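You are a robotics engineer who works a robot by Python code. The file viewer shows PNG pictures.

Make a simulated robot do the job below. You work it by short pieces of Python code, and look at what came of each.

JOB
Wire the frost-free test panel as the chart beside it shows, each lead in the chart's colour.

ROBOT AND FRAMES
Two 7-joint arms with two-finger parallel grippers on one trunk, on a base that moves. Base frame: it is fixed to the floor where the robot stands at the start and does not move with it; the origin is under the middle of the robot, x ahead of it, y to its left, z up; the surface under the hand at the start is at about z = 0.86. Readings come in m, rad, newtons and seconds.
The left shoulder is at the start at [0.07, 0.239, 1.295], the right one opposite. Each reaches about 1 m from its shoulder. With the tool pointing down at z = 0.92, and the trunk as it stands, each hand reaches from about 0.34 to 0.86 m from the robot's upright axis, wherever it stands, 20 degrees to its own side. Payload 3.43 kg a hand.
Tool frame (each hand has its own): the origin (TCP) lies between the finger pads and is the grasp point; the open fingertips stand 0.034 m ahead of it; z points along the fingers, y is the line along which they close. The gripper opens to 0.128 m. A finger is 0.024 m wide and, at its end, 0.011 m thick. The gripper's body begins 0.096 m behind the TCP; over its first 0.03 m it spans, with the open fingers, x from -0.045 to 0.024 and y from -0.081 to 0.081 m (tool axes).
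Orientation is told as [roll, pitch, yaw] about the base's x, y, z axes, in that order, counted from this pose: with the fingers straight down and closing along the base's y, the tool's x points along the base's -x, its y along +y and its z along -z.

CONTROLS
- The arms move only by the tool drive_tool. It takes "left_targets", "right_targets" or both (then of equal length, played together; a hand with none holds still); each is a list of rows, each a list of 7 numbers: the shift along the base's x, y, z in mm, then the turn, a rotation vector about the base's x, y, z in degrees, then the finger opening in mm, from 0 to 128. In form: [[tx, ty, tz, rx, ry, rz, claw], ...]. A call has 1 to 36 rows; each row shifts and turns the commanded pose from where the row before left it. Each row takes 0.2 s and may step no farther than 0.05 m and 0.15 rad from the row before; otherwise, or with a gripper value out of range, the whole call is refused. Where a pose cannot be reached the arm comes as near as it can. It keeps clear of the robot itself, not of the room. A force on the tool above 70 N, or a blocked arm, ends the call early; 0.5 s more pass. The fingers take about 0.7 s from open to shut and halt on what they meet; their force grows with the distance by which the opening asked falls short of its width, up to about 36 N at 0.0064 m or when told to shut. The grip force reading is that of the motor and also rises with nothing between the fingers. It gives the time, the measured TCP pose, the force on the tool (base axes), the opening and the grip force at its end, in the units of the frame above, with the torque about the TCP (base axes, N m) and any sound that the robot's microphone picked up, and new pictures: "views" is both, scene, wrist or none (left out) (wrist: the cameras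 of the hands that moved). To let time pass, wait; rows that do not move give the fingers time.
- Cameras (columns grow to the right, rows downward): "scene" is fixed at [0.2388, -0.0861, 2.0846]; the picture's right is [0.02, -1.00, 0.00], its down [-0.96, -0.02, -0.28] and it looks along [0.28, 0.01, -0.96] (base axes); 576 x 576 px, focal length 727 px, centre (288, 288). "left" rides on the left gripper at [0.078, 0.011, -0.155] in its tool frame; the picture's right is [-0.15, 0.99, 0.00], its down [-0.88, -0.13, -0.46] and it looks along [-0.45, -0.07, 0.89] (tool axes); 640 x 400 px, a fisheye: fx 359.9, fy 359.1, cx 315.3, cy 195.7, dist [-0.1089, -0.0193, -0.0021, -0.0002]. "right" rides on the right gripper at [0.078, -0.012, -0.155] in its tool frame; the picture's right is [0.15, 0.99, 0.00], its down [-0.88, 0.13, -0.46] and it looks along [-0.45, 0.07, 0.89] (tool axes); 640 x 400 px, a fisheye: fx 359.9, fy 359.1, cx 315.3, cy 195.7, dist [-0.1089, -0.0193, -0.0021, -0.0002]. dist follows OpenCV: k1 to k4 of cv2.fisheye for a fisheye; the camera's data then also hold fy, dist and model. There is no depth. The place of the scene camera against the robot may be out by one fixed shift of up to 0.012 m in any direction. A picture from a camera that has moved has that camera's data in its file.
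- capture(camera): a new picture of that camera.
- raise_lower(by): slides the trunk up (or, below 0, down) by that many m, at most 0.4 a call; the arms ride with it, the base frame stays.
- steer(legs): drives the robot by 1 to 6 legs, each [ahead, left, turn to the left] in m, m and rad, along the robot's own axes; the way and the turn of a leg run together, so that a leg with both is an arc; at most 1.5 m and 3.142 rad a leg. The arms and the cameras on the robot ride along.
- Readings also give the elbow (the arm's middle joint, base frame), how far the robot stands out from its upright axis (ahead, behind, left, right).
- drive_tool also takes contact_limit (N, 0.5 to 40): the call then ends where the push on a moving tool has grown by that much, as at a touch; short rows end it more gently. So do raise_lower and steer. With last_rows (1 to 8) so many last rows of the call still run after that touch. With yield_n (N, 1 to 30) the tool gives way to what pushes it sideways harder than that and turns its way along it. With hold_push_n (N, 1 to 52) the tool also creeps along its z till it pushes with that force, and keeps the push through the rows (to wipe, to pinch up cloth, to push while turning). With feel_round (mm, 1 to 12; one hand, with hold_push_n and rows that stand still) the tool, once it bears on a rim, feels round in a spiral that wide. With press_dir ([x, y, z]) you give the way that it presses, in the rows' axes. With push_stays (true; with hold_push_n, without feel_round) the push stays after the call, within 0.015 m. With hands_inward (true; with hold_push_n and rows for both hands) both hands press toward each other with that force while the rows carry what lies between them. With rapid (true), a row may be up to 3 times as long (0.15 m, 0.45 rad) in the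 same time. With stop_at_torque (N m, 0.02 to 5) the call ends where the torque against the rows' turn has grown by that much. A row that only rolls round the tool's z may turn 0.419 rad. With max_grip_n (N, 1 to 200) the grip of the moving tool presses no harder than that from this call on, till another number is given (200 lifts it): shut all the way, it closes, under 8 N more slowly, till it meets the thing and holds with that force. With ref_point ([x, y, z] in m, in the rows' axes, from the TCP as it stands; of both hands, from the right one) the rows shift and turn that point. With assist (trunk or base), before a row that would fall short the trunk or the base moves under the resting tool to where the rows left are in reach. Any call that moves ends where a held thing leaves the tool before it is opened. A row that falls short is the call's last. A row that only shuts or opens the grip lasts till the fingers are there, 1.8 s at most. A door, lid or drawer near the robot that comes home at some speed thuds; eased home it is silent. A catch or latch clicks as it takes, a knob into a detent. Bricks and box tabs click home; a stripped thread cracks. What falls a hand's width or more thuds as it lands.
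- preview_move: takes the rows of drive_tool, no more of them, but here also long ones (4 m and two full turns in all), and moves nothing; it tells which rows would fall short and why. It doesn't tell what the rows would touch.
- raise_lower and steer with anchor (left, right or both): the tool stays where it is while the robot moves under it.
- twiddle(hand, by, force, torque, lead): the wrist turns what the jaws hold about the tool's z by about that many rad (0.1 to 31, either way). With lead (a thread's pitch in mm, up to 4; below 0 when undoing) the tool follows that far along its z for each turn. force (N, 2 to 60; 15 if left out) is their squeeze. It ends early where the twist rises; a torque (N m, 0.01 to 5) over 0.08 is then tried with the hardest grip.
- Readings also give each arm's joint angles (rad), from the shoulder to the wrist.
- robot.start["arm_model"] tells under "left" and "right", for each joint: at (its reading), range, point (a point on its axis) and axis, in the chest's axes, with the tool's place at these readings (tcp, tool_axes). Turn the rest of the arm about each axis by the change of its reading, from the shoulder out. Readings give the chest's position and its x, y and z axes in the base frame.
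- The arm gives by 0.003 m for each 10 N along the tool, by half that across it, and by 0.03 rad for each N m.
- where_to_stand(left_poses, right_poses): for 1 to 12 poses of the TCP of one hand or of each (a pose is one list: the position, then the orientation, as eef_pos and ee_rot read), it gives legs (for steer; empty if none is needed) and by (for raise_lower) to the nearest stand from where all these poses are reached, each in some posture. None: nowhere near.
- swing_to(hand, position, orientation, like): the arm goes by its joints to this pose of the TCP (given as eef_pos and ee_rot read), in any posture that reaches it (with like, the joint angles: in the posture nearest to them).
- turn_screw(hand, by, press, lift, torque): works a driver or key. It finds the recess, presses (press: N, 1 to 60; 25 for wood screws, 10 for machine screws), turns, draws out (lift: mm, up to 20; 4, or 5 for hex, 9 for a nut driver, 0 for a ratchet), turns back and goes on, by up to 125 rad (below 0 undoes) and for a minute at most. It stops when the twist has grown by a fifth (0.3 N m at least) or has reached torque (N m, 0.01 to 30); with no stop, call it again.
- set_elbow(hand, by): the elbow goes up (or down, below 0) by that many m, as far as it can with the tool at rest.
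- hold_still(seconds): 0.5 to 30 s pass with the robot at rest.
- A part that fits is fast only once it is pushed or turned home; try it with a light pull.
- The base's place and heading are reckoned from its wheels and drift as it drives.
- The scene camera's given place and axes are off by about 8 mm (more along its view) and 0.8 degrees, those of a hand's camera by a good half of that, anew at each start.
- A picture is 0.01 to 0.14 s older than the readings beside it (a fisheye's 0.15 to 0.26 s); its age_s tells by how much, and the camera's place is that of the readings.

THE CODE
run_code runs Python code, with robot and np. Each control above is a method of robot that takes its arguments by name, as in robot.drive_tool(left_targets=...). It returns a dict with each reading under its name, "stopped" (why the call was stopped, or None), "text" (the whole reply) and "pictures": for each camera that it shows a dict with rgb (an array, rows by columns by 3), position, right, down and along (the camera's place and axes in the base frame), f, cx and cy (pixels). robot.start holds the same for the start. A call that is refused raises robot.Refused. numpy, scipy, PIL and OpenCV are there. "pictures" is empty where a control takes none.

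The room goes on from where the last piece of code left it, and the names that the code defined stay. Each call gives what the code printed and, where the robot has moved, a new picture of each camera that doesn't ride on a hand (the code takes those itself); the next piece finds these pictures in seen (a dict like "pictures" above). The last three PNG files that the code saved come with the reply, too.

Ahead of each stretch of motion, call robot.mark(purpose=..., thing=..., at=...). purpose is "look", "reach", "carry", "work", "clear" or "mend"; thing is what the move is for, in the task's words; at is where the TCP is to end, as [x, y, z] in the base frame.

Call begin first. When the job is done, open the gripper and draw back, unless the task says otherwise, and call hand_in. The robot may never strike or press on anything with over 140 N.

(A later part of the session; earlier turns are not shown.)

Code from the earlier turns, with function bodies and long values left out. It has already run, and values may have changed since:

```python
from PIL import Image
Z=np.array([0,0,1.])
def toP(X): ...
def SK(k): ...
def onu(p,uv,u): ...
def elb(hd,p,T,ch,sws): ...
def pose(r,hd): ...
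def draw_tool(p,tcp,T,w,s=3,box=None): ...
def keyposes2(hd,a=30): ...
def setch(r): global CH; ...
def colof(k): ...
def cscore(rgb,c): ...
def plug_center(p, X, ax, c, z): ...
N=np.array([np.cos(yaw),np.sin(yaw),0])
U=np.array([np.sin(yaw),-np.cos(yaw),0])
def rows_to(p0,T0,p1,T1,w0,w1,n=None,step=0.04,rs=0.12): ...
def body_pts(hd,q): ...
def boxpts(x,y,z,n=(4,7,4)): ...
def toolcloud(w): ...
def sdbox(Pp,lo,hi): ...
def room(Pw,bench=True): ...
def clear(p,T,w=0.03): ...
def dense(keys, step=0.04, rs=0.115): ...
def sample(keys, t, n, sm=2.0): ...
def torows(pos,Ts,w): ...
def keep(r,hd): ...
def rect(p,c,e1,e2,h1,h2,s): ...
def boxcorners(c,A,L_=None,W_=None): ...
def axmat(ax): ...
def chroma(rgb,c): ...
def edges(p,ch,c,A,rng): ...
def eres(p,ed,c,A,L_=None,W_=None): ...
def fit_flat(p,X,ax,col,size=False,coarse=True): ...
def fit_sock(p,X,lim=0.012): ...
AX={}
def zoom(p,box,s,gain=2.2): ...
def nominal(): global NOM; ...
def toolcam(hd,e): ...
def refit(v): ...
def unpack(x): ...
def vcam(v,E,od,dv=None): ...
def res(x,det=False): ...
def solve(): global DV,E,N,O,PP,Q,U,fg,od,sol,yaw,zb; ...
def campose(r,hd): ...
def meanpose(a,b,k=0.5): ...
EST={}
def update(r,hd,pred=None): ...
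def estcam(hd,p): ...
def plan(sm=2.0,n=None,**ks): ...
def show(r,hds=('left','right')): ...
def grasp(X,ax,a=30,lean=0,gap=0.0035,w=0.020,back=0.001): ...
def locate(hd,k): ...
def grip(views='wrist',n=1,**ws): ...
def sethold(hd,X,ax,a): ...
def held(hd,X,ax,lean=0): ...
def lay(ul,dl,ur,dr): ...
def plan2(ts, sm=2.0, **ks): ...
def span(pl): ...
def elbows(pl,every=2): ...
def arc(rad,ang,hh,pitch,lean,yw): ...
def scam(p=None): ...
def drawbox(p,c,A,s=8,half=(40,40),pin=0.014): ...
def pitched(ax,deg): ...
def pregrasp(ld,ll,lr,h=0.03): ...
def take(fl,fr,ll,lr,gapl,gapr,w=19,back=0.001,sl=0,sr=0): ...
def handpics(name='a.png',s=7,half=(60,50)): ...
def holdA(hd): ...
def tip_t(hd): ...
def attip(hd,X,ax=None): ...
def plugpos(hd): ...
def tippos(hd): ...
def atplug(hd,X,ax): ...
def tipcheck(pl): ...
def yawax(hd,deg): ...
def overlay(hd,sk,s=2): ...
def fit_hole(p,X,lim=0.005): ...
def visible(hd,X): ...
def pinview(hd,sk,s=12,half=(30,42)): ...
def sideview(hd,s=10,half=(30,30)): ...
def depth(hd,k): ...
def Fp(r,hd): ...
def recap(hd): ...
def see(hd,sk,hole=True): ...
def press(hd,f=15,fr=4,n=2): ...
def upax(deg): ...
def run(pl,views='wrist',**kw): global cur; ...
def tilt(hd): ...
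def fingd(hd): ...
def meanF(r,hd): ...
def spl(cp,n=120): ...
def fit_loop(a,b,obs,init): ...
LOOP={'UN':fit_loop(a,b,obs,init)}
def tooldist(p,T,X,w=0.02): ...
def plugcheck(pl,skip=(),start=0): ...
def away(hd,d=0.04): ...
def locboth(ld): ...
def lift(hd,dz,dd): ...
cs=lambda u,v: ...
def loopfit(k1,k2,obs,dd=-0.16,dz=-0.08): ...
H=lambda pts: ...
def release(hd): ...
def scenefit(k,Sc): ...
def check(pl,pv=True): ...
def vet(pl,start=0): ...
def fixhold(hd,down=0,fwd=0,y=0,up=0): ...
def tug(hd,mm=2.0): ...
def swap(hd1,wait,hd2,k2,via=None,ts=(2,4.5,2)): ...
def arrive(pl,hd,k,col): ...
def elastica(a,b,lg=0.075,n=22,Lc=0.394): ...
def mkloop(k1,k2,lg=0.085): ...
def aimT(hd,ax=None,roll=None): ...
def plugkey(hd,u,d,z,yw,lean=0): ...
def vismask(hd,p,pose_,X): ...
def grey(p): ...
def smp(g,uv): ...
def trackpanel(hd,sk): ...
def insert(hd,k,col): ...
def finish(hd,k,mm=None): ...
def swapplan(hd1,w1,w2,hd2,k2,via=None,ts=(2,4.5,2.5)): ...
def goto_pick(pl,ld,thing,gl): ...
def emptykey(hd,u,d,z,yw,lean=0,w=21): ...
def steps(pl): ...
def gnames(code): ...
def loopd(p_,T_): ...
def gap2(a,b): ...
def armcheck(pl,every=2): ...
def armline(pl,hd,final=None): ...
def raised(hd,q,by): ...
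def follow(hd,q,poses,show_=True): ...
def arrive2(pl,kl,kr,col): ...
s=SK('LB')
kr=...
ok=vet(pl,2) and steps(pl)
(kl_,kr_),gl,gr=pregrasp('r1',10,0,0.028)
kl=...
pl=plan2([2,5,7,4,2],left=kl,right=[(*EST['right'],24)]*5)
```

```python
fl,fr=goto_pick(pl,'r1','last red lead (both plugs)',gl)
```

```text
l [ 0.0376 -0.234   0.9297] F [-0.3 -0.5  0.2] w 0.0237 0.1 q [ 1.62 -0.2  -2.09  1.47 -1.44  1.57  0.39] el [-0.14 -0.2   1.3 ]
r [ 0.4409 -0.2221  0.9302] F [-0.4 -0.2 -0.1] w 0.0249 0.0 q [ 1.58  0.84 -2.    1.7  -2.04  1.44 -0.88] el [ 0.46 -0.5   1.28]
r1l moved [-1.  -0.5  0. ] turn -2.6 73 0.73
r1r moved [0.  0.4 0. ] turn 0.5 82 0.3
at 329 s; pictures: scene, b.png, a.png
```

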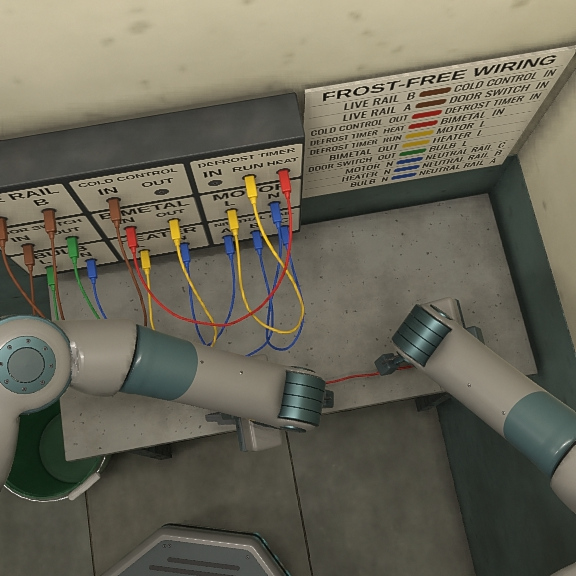

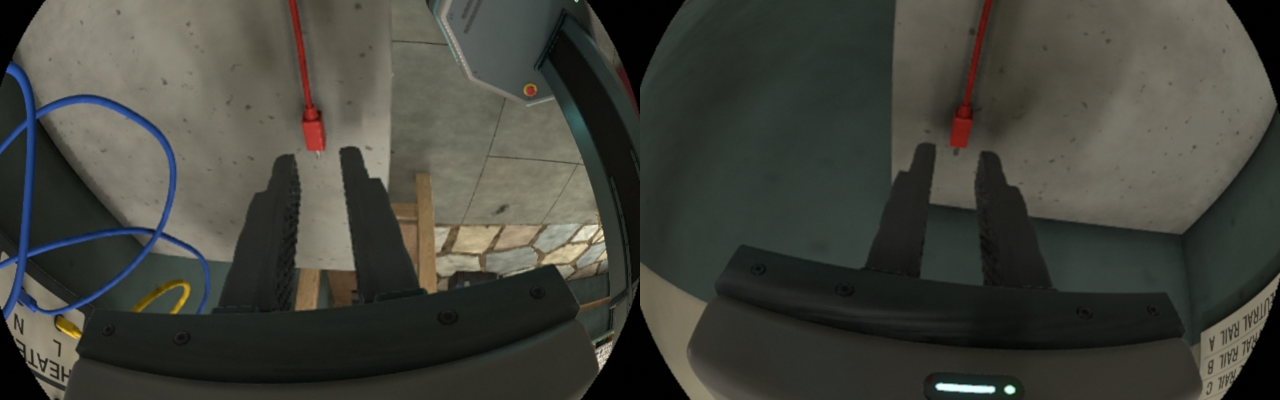

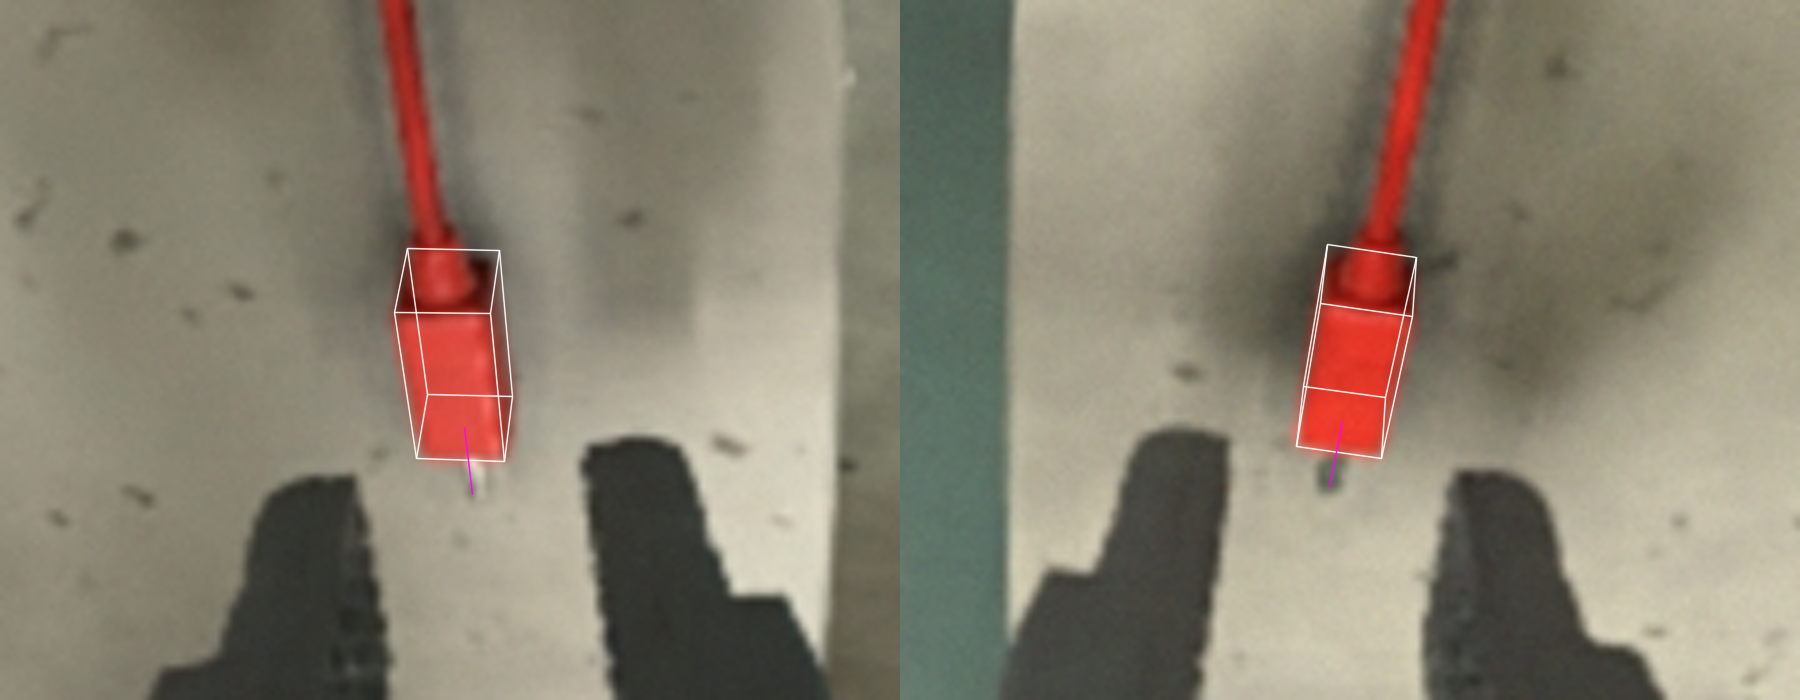

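```python
fl['ax']=AX['r1l']*0.85+fl['ax']*0.15; fr['ax']=(AX['r1r']+fr['ax'])/2; fl['c']=fl['c']+0.0003*N
for f_ in(fl,fr): f_['ax']/=np.linalg.norm(f_['ax'])
r=take(fl,fr,10,0,0.0012,0.0033,w=18)
if r is not None: recap('left'); recap('right'); handpics()
```

```text
left 5 rows; least room (0.1044, 'house/bench') at 5
right 5 rows; least room (0.1053, 'fing/rwall') at 3
hands apart 0.042 at 0
l [ 0.036  -0.2275  0.8994] F [ 0.1 -0.6 -0.6] w 0.0177 0.0 q [ 1.56 -0.2  -2.11  1.42 -1.5   1.56  0.37] el [-0.14 -0.2   1.28]
r [ 0.4408 -0.2217  0.8994] F [ 0.1 -0.2 -0.6] w 0.0178 0.0 q [ 1.52  0.82 -2.01  1.65 -2.08  1.39 -0.87] el [ 0.46 -0.5   1.27]
height left over [-0.0004  0.0002]
l [ 0.0359 -0.2277  0.8997] F [-0.6  0.4  2. ] w 0.0108 35.8 q [ 1.56 -0.2  -2.11  1.42 -1.5   1.56  0.37] el [-0.14 -0.2   1.28]
r [ 0.4407 -0.2219  0.8991] F [-0.1 -0.6  1. ] w 0.0108 36.1 q [ 1.52  0.82 -2.01  1.65 -2.08  1.39 -0.87] el [ 0.46 -0.49  1.27]
{'left': {'c': array([0.0009, 0.    , 0.0371]), 'a': 28}, 'right': {'c': array([0.0001, 0.    , 0.0372]), 'a': 28}}
at 331 s; pictures: scene, a.png
```

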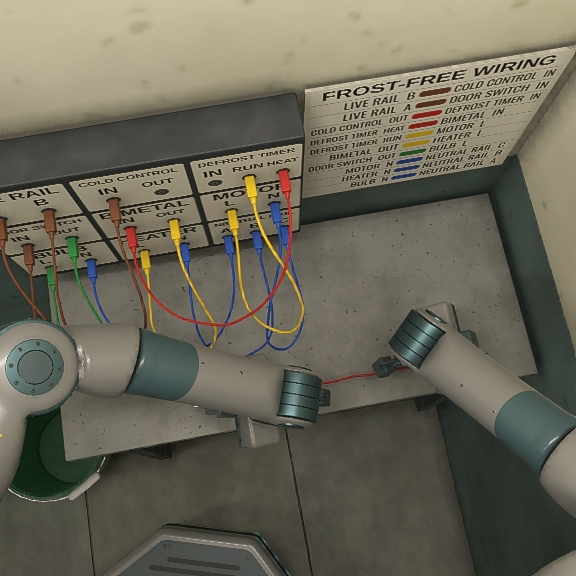

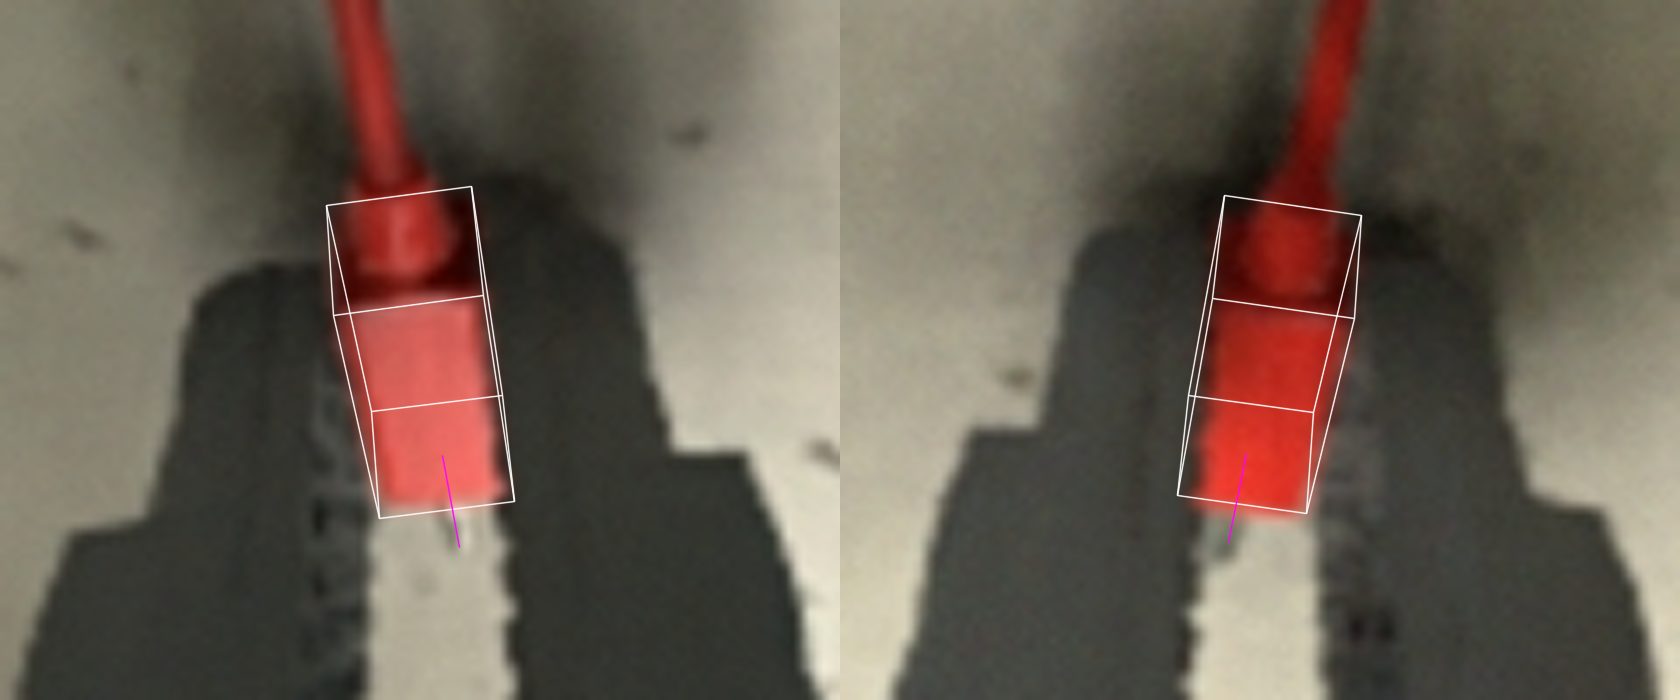

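```python
s=SK('CO')
kl=[lift('left',0.028,-0.006),plugkey('left',0.005,-0.245,0.95,88,8),plugkey('left',-0.025,-0.245,1.16,58,2),(*attip('left',s-0.055*N+0.015*Z-0.012*U,upax(1)),0),(*attip('left',s-0.011*N,upax(1)),0)]
kr=[lift('right',0.028,-0.002),plugkey('right',0.44,-0.228,0.95,90),plugkey('right',0.37,-0.215,1.16,70),plugkey('right',0.245,-0.12,1.26,14),plugkey('right',0.23,-0.10,1.262,6)]
pl=plan2([1.5,2.5,6.5,9.5,3],left=kl,right=kr); ok=vet(pl,2) and steps(pl); armcheck(pl)
for i_ in range(0,len(pl['left'][0]),3): print(i_,toP(pl['left'][0][i_]).round(3),loopd(pl['left'][0][i_],pl['left'][1][i_]),toP(pl['right'][0][i_]).round(3),loopd(pl['right'][0][i_],pl['right'][1][i_]))
print(ok)
```

```text
left 25 rows; least room (0.0822, 'house/panel') at 25
right 25 rows; least room (0.1058, 'fing/rwall') at 0
hands apart 0.033 at 15
left elbow umax -0.142 forearm to panel 0.120 j6max 1.81 err 0.0000 q [ 1.99  0.21 -1.69  1.6  -1.67  1.58 -1.48]
right elbow umax 0.470 forearm to panel 0.200 j6max 1.70 err 0.0000 q [ 2.01  0.73 -1.63  1.79 -1.58  1.42 -2.25]
left tip d max -0.0110
right tip d max -0.0727
left to seated plugs (0.035, 'fing', 'CI', 23) to loops (0.005, 'house', 'HL', 2)
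right to seated plugs (0.067, 'fing', 'TH', 25) to loops (0.065, 'fing', 'BI', 25)
span [0.439 0.439 0.439 0.438 0.437 0.434 0.43  0.424 0.418 0.412 0.406 0.399 0.387 0.37  0.353 0.335 0.318 0.3   0.283 0.265 0.248 0.233 0.224 0.218 0.213 0.212]
steps {'left': (32.8, 0.107), 'right': (34.0, 0.103)}
left forearm to plugs (0.096, 2) to loops (0.025, 2) j4max 1.84
right forearm to plugs (0.174, 6) to loops (0.111, 6) j4max 1.97
0 [ 0.036 -0.228  0.9  ] [('HL', 0.009, 'house')] [ 0.441 -0.222  0.899] []
3 [ 0.033 -0.237  0.939] [] [ 0.437 -0.225  0.939] []
6 [ 0.016 -0.251  1.015] [] [ 0.412 -0.227  1.015] []
9 [ 0.001 -0.253  1.112] [] [ 0.38  -0.224  1.112] []
12 [-0.009 -0.245  1.196] [] [ 0.348 -0.216  1.197] []
15 [-0.001 -0.198  1.223] [] [ 0.312 -0.19   1.23 ] []
18 [ 0.009 -0.149  1.249] [] [ 0.276 -0.163  1.261] []
21 [ 0.018 -0.1    1.272] [] [ 0.243 -0.137  1.29 ] []
24 [ 0.029 -0.059  1.261] [] [ 0.229 -0.119  1.295] []
True
at 331 s; pictures: scene
```

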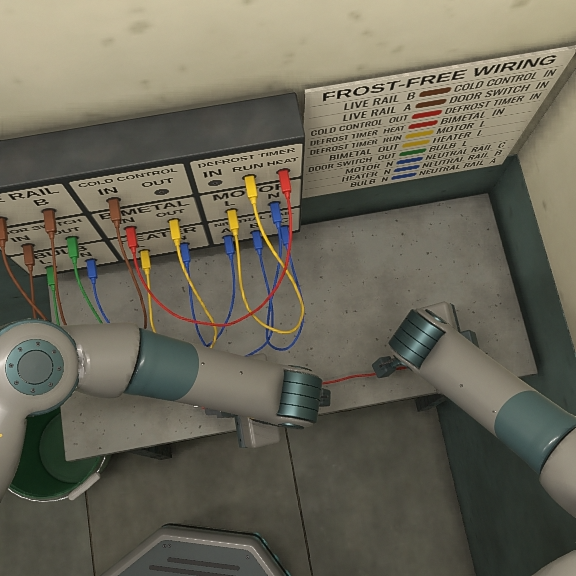

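```python
arrive(pl,'left','CO','red')
```

```text
l [ 0.0295 -0.0566  1.2597] F [-0.4 -0.8  0.7] w 0.0108 35.6 q [ 2.05  0.2  -1.77  1.6  -1.61  1.52 -1.47] el [-0.31 -0.19  1.48]
r [ 0.2284 -0.1175  1.295 ] F [0.1 0.8 0.1] w 0.0108 35.7 q [ 2.01  0.73 -1.63  1.8  -1.58  1.41 -2.25] el [ 0.42 -0.49  1.45]
left sees ['TI'] hole 0.95 shift [0.6 0.4 0.5] rot [ 0.01 -0.   -0.01] res 0.13
[ -0.  -11.6   0.3] [-0.1  1. ]
right sees ['TI'] hole 0.00 shift [1.2 0.9 0.5] rot [ 0.   -0.01 -0.03] res 0.10
at 337 s; pictures: scene, a.png, b.png
```

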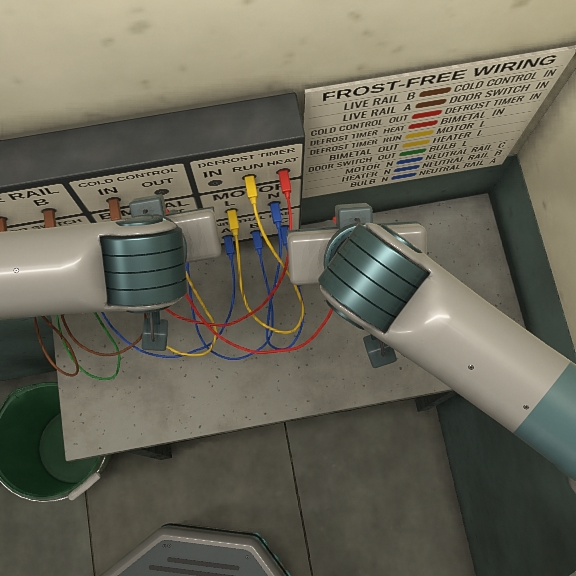

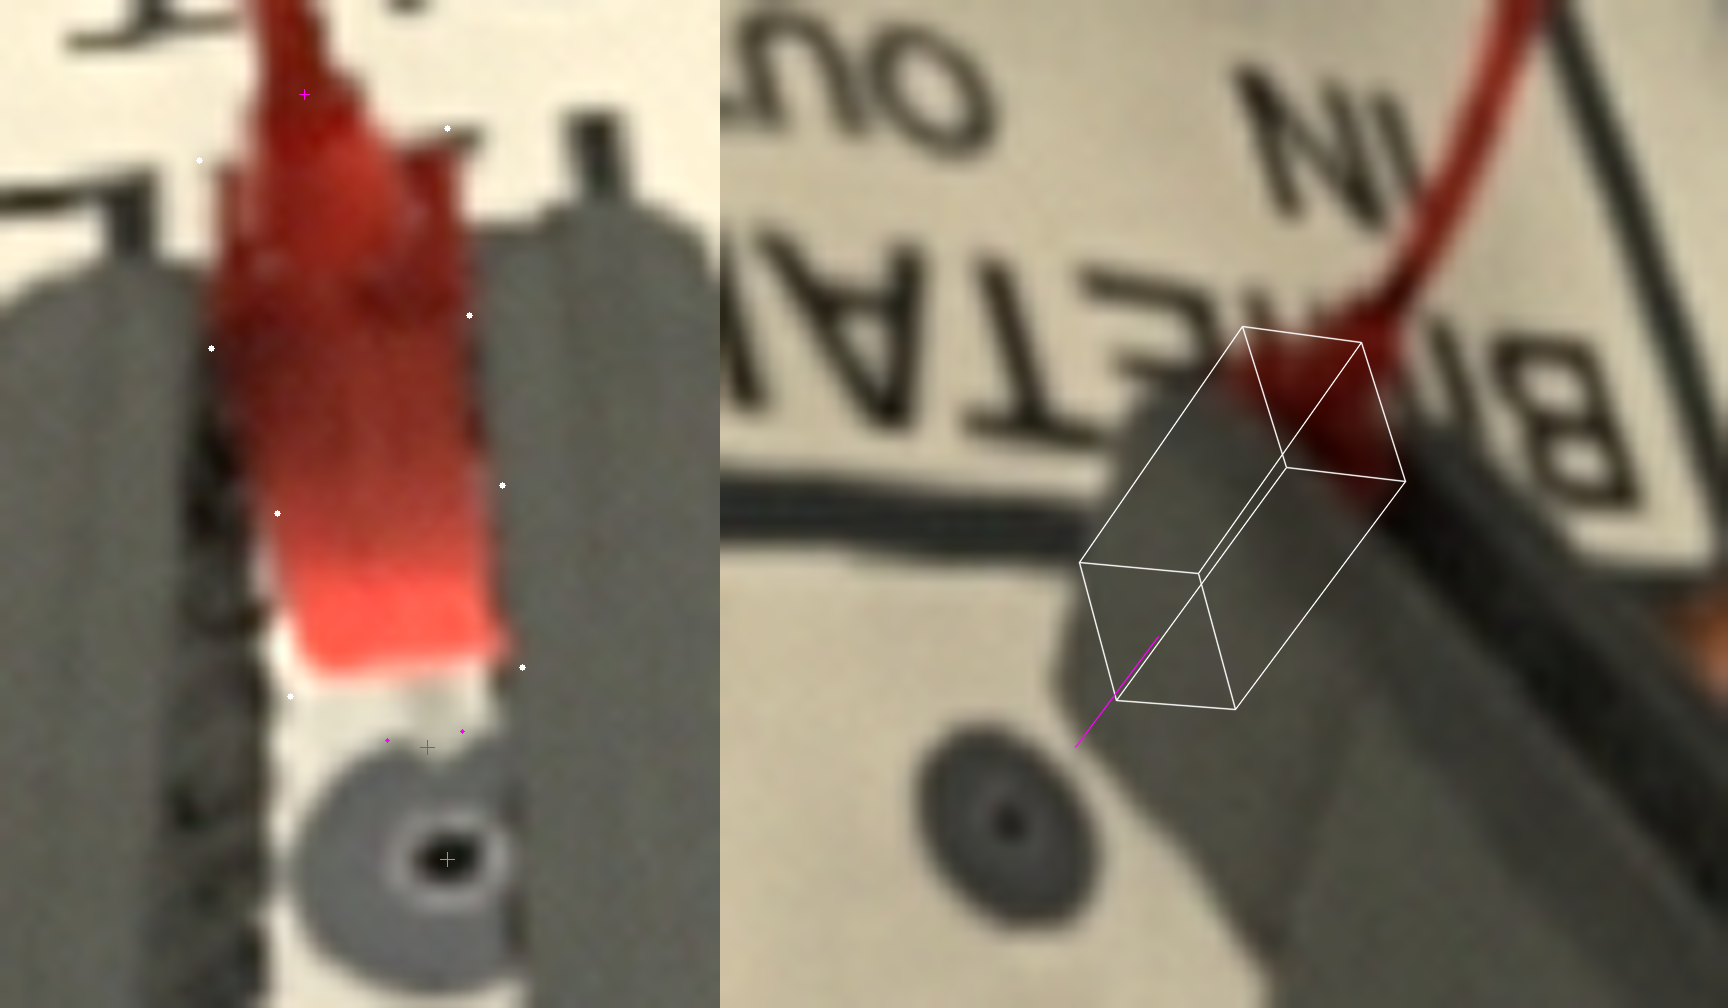

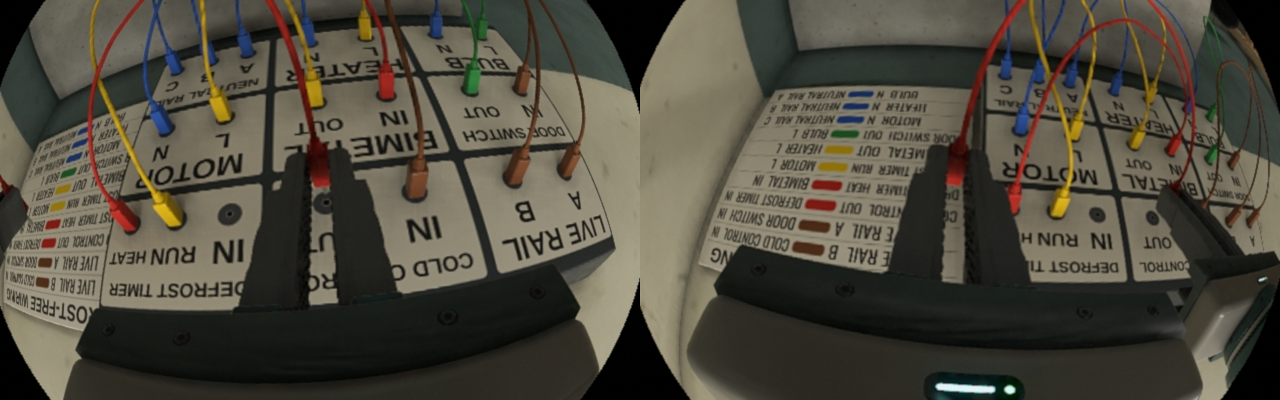

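```python
fixhold('left',0.3,-0.8,0.55,0)
print(insert('left','CO','red') and finish('left','CO'))
```

```text
l [ 0.0302 -0.0486  1.2598] F [-0.1  0.8 -0.8] w 0.0108 36.2 q [ 2.04  0.2  -1.77  1.57 -1.62  1.51 -1.49] el [-0.31 -0.19  1.48]
left sees ['TI'] hole 0.00 shift [ 0.8 -0.6 -0.4] rot [-0.    0.   -0.01] res 0.04
left tracked 5680 shift [0.2 0.3 0.1] rot [-0.    0.18  0.02] res 0.25
at mouth [ 0.5 -5.  -0.6]
STOPPED stopped in row 11 (left hand): the force on the tool changed by as much as was asked; the commanded pose now lies on the row's line, as far along as the tool got
['heard: snap', "stopped in row 11 (left hand): the force on the tool changed by as much as was asked; the commanded pose now lies on the row's line, as far along as the tool got"]
l [ 0.0294 -0.0308  1.2602] F [-3.3 -5.9 -0.6] w 0.0108 36.0 q [ 2.03  0.2  -1.77  1.51 -1.61  1.5  -1.56] el [-0.31 -0.19  1.48]
left sees ['TI'] hole 0.00 shift [1.1 0.2 0.9] rot [-0.01 -0.01 -0.  ] res 0.05
left tracked 5411 shift [ 0.   0.4 -0. ] rot [-0.1   0.04 -0.13] res 0.29
took 2.9 snap True [ 0.1 13.1  0.2] [ 0.3 -0.3] [-3.8 -3.6]
l [ 0.0305 -0.0338  1.2605] F [-0.2  1.4 -0.3] w 0.0108 36.2 q [ 2.03  0.2  -1.77  1.54 -1.64  1.5  -1.53] el [-0.31 -0.18  1.48]
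left sees ['TI'] hole 0.00 shift [-0.7  1.2  1.1] rot [-0.   -0.01  0.01] res 0.07
left tracked 5670 shift [ 0.6  1.4 -1.6] rot [ 0.03 -0.8  -0.08] res 0.30
pull 5.0 mm [-0.9  0.7 -0.1] depth 13.1 -> 12.9
False
at 342 s; pictures: scene, a.png
```

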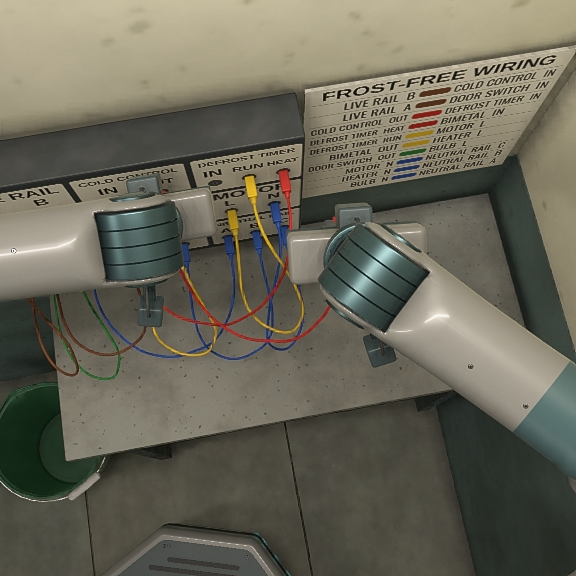

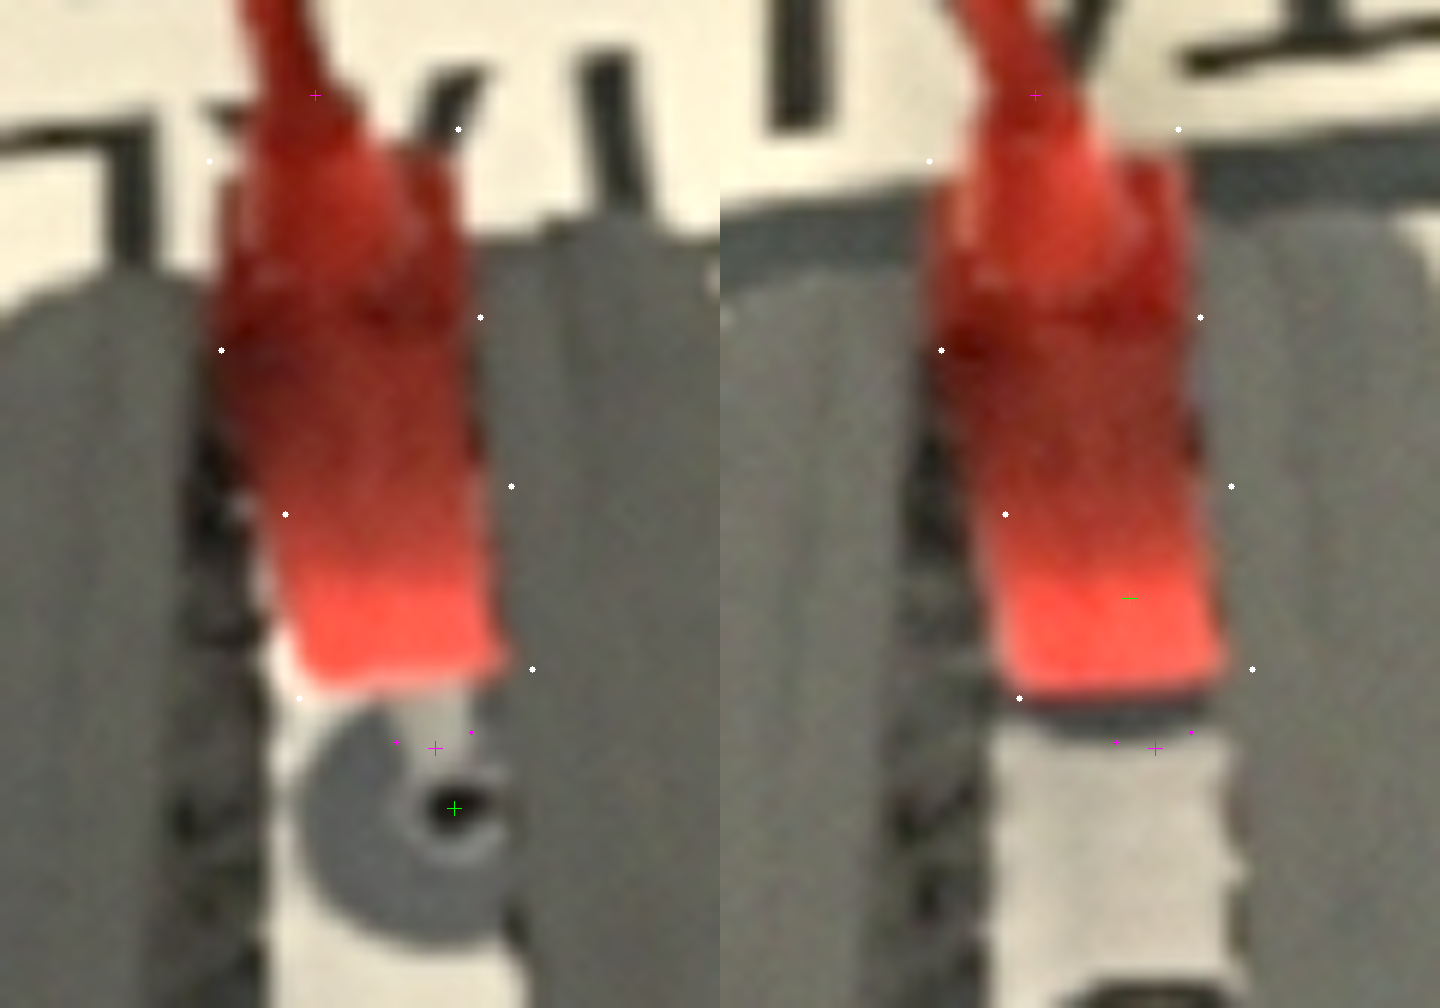

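```python
print(finish('left','CO',2.0)); Image.fromarray(pinview('left','CO')).save('a.png')
```

```text
l [ 0.03   -0.0327  1.2598] F [ 1.   8.2 -1.5] w 0.0108 35.3 q [ 2.04  0.2  -1.77  1.56 -1.64  1.5  -1.52] el [-0.31 -0.18  1.48]
left sees ['TI'] hole 0.00 shift [-0.1  0.4  0.5] rot [-0. -0.  0.] res 0.03
left tracked 5615 shift [ 0.2  0.7 -0.6] rot [-0.07 -0.26 -0.11] res 0.29
pull 2.0 mm [ 0.9  7.9 -1.4] depth 12.9 -> 12.8
True
at 343 s; pictures: scene, a.png
```

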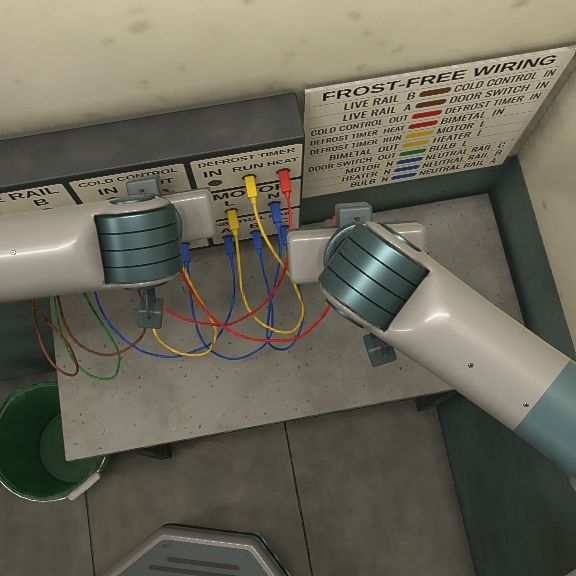

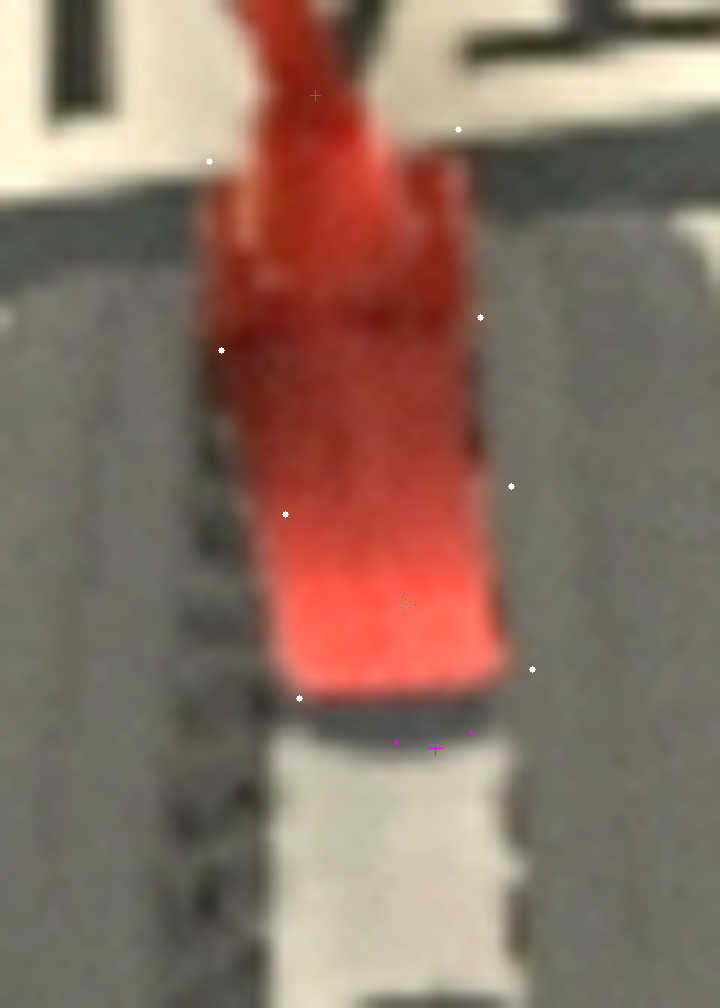

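```python
release('left')
s=SK('TI')
kl=[away('left',0.04),emptykey('left',-0.06,-0.13,1.32,8),emptykey('left',-0.16,-0.20,1.33,22,0,40),emptykey('left',-0.17,-0.21,1.33,24,0,45)]
kr=[(*EST['right'],0),plugkey('right',0.195,-0.095,1.262,4),(*attip('right',s-0.04*N+0.02*Z+0.012*U,upax(1)),0),(*attip('right',s-0.011*N,upax(1)),0)]
pl=plan2([2,4,5,3],left=kl,right=kr); ok=vet(pl,2) and steps(pl); armcheck(pl); print(ok)
```

```text
l [ 0.0297 -0.0321  1.2594] F [ 0.5 -0.6 -0.8] w 0.0207 0.0 q [ 2.03  0.2  -1.78  1.54 -1.64  1.5  -1.53] el [-0.31 -0.18  1.48]
left 16 rows; least room (0.0597, 'fing/wall') at 0
right 16 rows; least room (0.0827, 'house/panel') at 16
hands apart 0.062 at 2
left elbow umax -0.310 forearm to panel 0.182 j6max 1.74 err 0.0000 q [ 2.35  0.5  -1.71  2.16 -1.23  1.74 -0.87]
right elbow umax 0.428 forearm to panel 0.181 j6max 1.42 err 0.0000 q [ 1.94  0.46 -1.64  1.7  -1.65  1.33 -2.16]
right tip d max -0.0110
left to seated plugs (0.008, 'fing', 'CO', 2) to loops (0.045, 'fing', 'LB', 2)
right to seated plugs (0.019, 'fing', 'TR', 14) to loops (0.024, 'fing', 'ML', 13)
steps {'left': (30.4, 0.049), 'right': (18.0, 0.014)}
left forearm to plugs (0.225, 2) to loops (0.211, 2) j4max 2.16
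right forearm to plugs (0.223, 16) to loops (0.212, 16) j4max 1.80
True
at 344 s; pictures: scene
```

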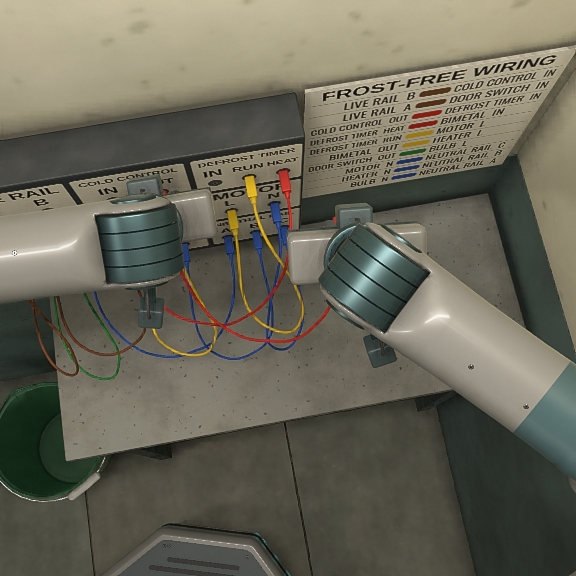

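```python
kl=[away('left',0.04),emptykey('left',-0.06,-0.13,1.32,2,0,30),emptykey('left',-0.145,-0.20,1.335,4,0,60),emptykey('left',-0.15,-0.21,1.335,4,0,70)]
pl=plan2([2,4,5,3],left=kl,right=kr); ok=vet(pl,2) and steps(pl); armcheck(pl)
if ok: arrive(pl,'right','TI','red')
```

```text
left 16 rows; least room (0.0597, 'fing/wall') at 0
right 16 rows; least room (0.0827, 'house/panel') at 16
hands apart 0.062 at 2
left elbow umax -0.310 forearm to panel 0.182 j6max 1.67 err 0.0000 q [ 2.32  0.54 -1.63  2.2  -1.31  1.67 -1.17]
right elbow umax 0.428 forearm to panel 0.181 j6max 1.42 err 0.0000 q [ 1.94  0.46 -1.64  1.7  -1.65  1.33 -2.16]
right tip d max -0.0110
left to seated plugs (0.008, 'fing', 'CO', 2) to loops (0.045, 'fing', 'LB', 2)
right to seated plugs (0.019, 'fing', 'TR', 14) to loops (0.024, 'fing', 'ML', 13)
steps {'left': (30.4, 0.013), 'right': (18.0, 0.014)}
left forearm to plugs (0.225, 2) to loops (0.211, 2) j4max 2.20
right forearm to plugs (0.223, 16) to loops (0.212, 16) j4max 1.80
l [-0.1497 -0.2147  1.3364] F [1.2 1.4 0.4] w 0.0696 0.0 q [ 2.31  0.53 -1.61  2.2  -1.3   1.68 -1.15] el [-0.47 -0.24  1.56]
r [ 0.0966 -0.0575  1.259 ] F [-0.3  0.1 -0.2] w 0.0108 35.8 q [ 1.94  0.46 -1.64  1.71 -1.66  1.34 -2.15] el [ 0.35 -0.4   1.44]
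right sees [] hole 0.66 shift [-0.1 -0.2 -0.2] rot [0. 0. 0.] res 0.00
[ -0.6 -12.1  -0.9] [0.1 1.1]
left sees no socket
at 349 s; pictures: scene, a.png, b.png
```

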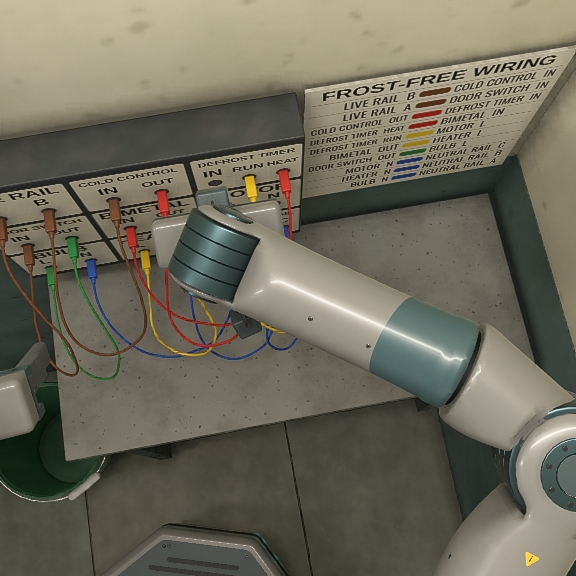

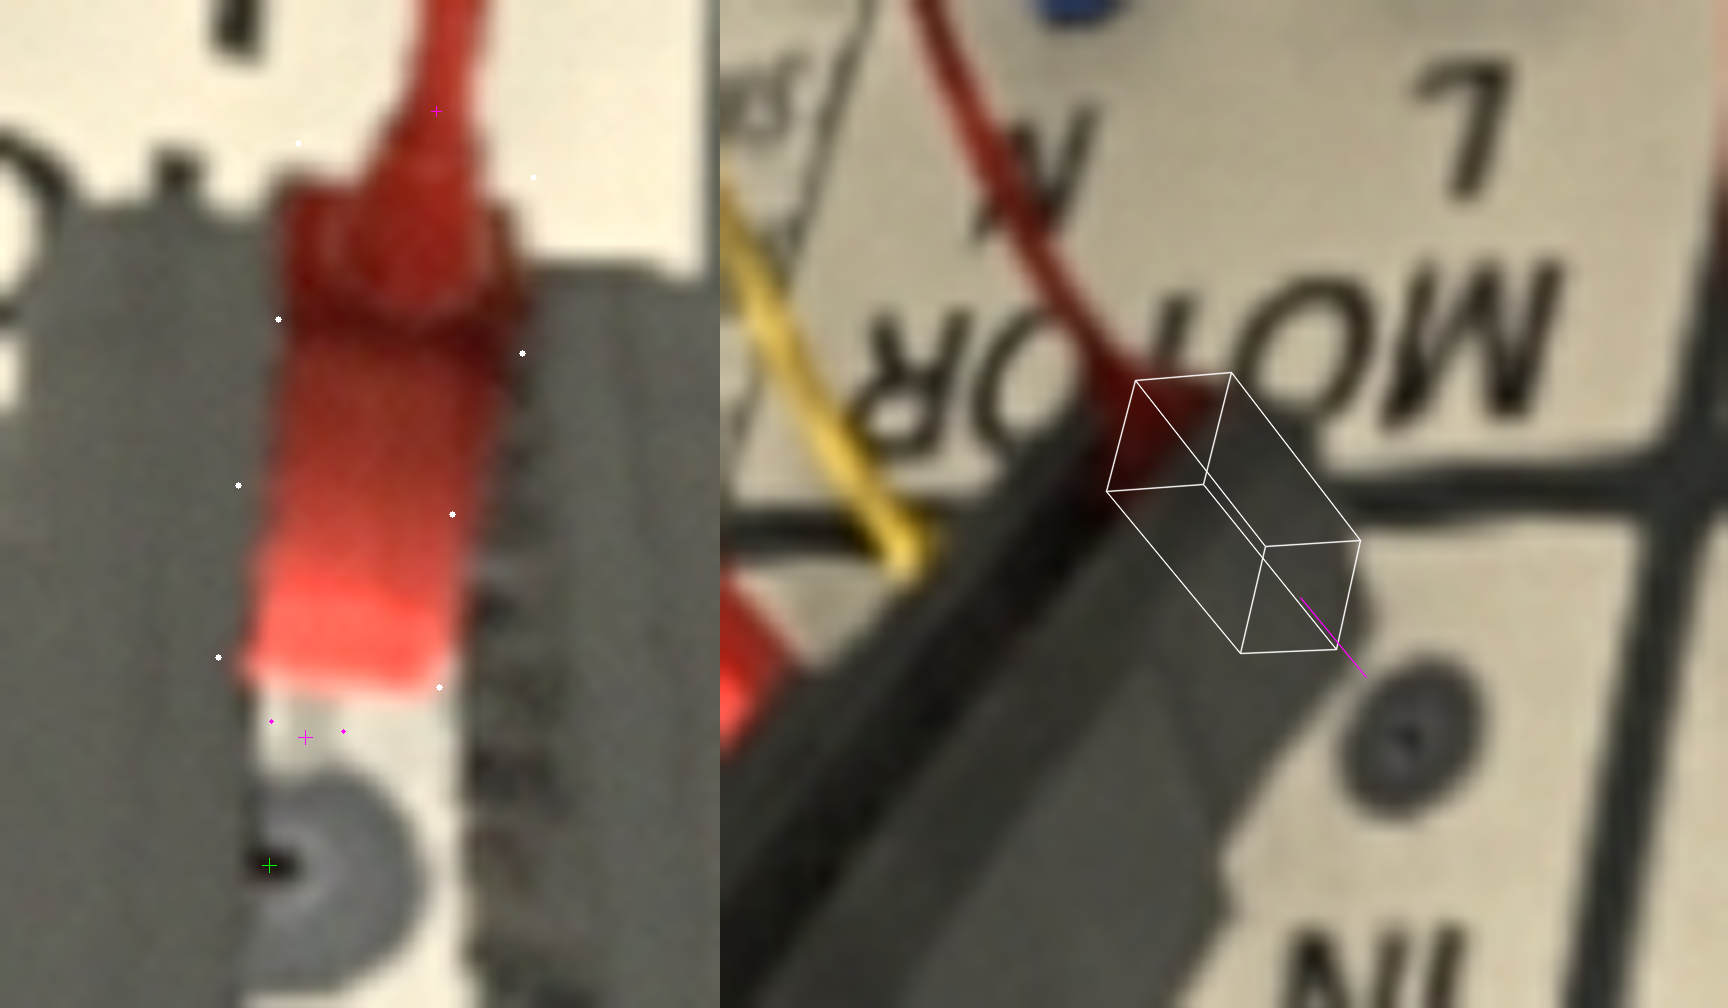

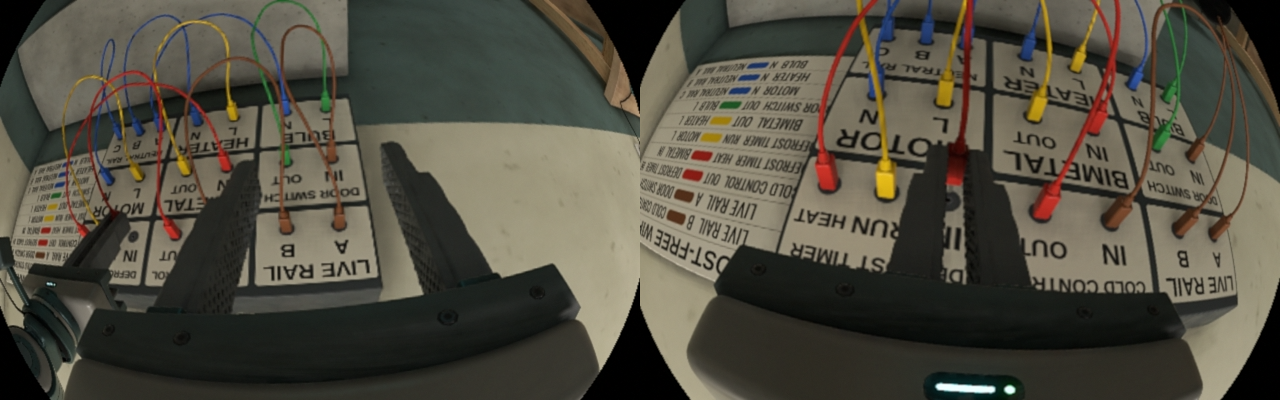

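```python
fixhold('right',0.3,0.1,-0.4,0)
print(insert('right','TI','red') and finish('right','TI'))
```

```text
r [ 0.0964 -0.0507  1.2598] F [-0.2  0.5  0.2] w 0.0108 35.6 q [ 1.94  0.45 -1.64  1.68 -1.66  1.33 -2.17] el [ 0.35 -0.4   1.44]
right sees no socket
right tracked 3403 shift [ 0.1 -0.9 -0.2] rot [-0.04  0.25 -0.02] res 0.35
at mouth [-0.1 -6.  -0.2]
STOPPED stopped in row 11 (right hand): the force on the tool changed by as much as was asked; the commanded pose now lies on the row's line, as far along as the tool got
['heard: snap', "stopped in row 11 (right hand): the force on the tool changed by as much as was asked; the commanded pose now lies on the row's line, as far along as the tool got"]
r [ 0.0957 -0.031   1.2584] F [ 1.7 -5.3 -1.8] w 0.0108 35.7 q [ 1.92  0.41 -1.63  1.59 -1.63  1.34 -2.24] el [ 0.33 -0.39  1.44]
right sees no socket
right tracked 3087 shift [1.1 0.2 0.8] rot [0.2  0.2  0.04] res 0.43
took 2.8 snap True [-0.3 14.2 -1.6] [-0.3 -0.6] [-4.2 -4.4]
r [ 0.0966 -0.0342  1.2584] F [-0.1  4.  -5.9] w 0.0108 36.0 q [ 1.92  0.43 -1.63  1.63 -1.66  1.32 -2.21] el [ 0.34 -0.39  1.43]
right sees no socket
right tracked 3312 shift [ 0.3  2.6 -0.1] rot [ 0.29 -0.56  0.05] res 0.38
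pull 5.0 mm [ 0.5  3.  -4.5] depth 14.2 -> 14.0
True
at 354 s; pictures: scene, a.png
```

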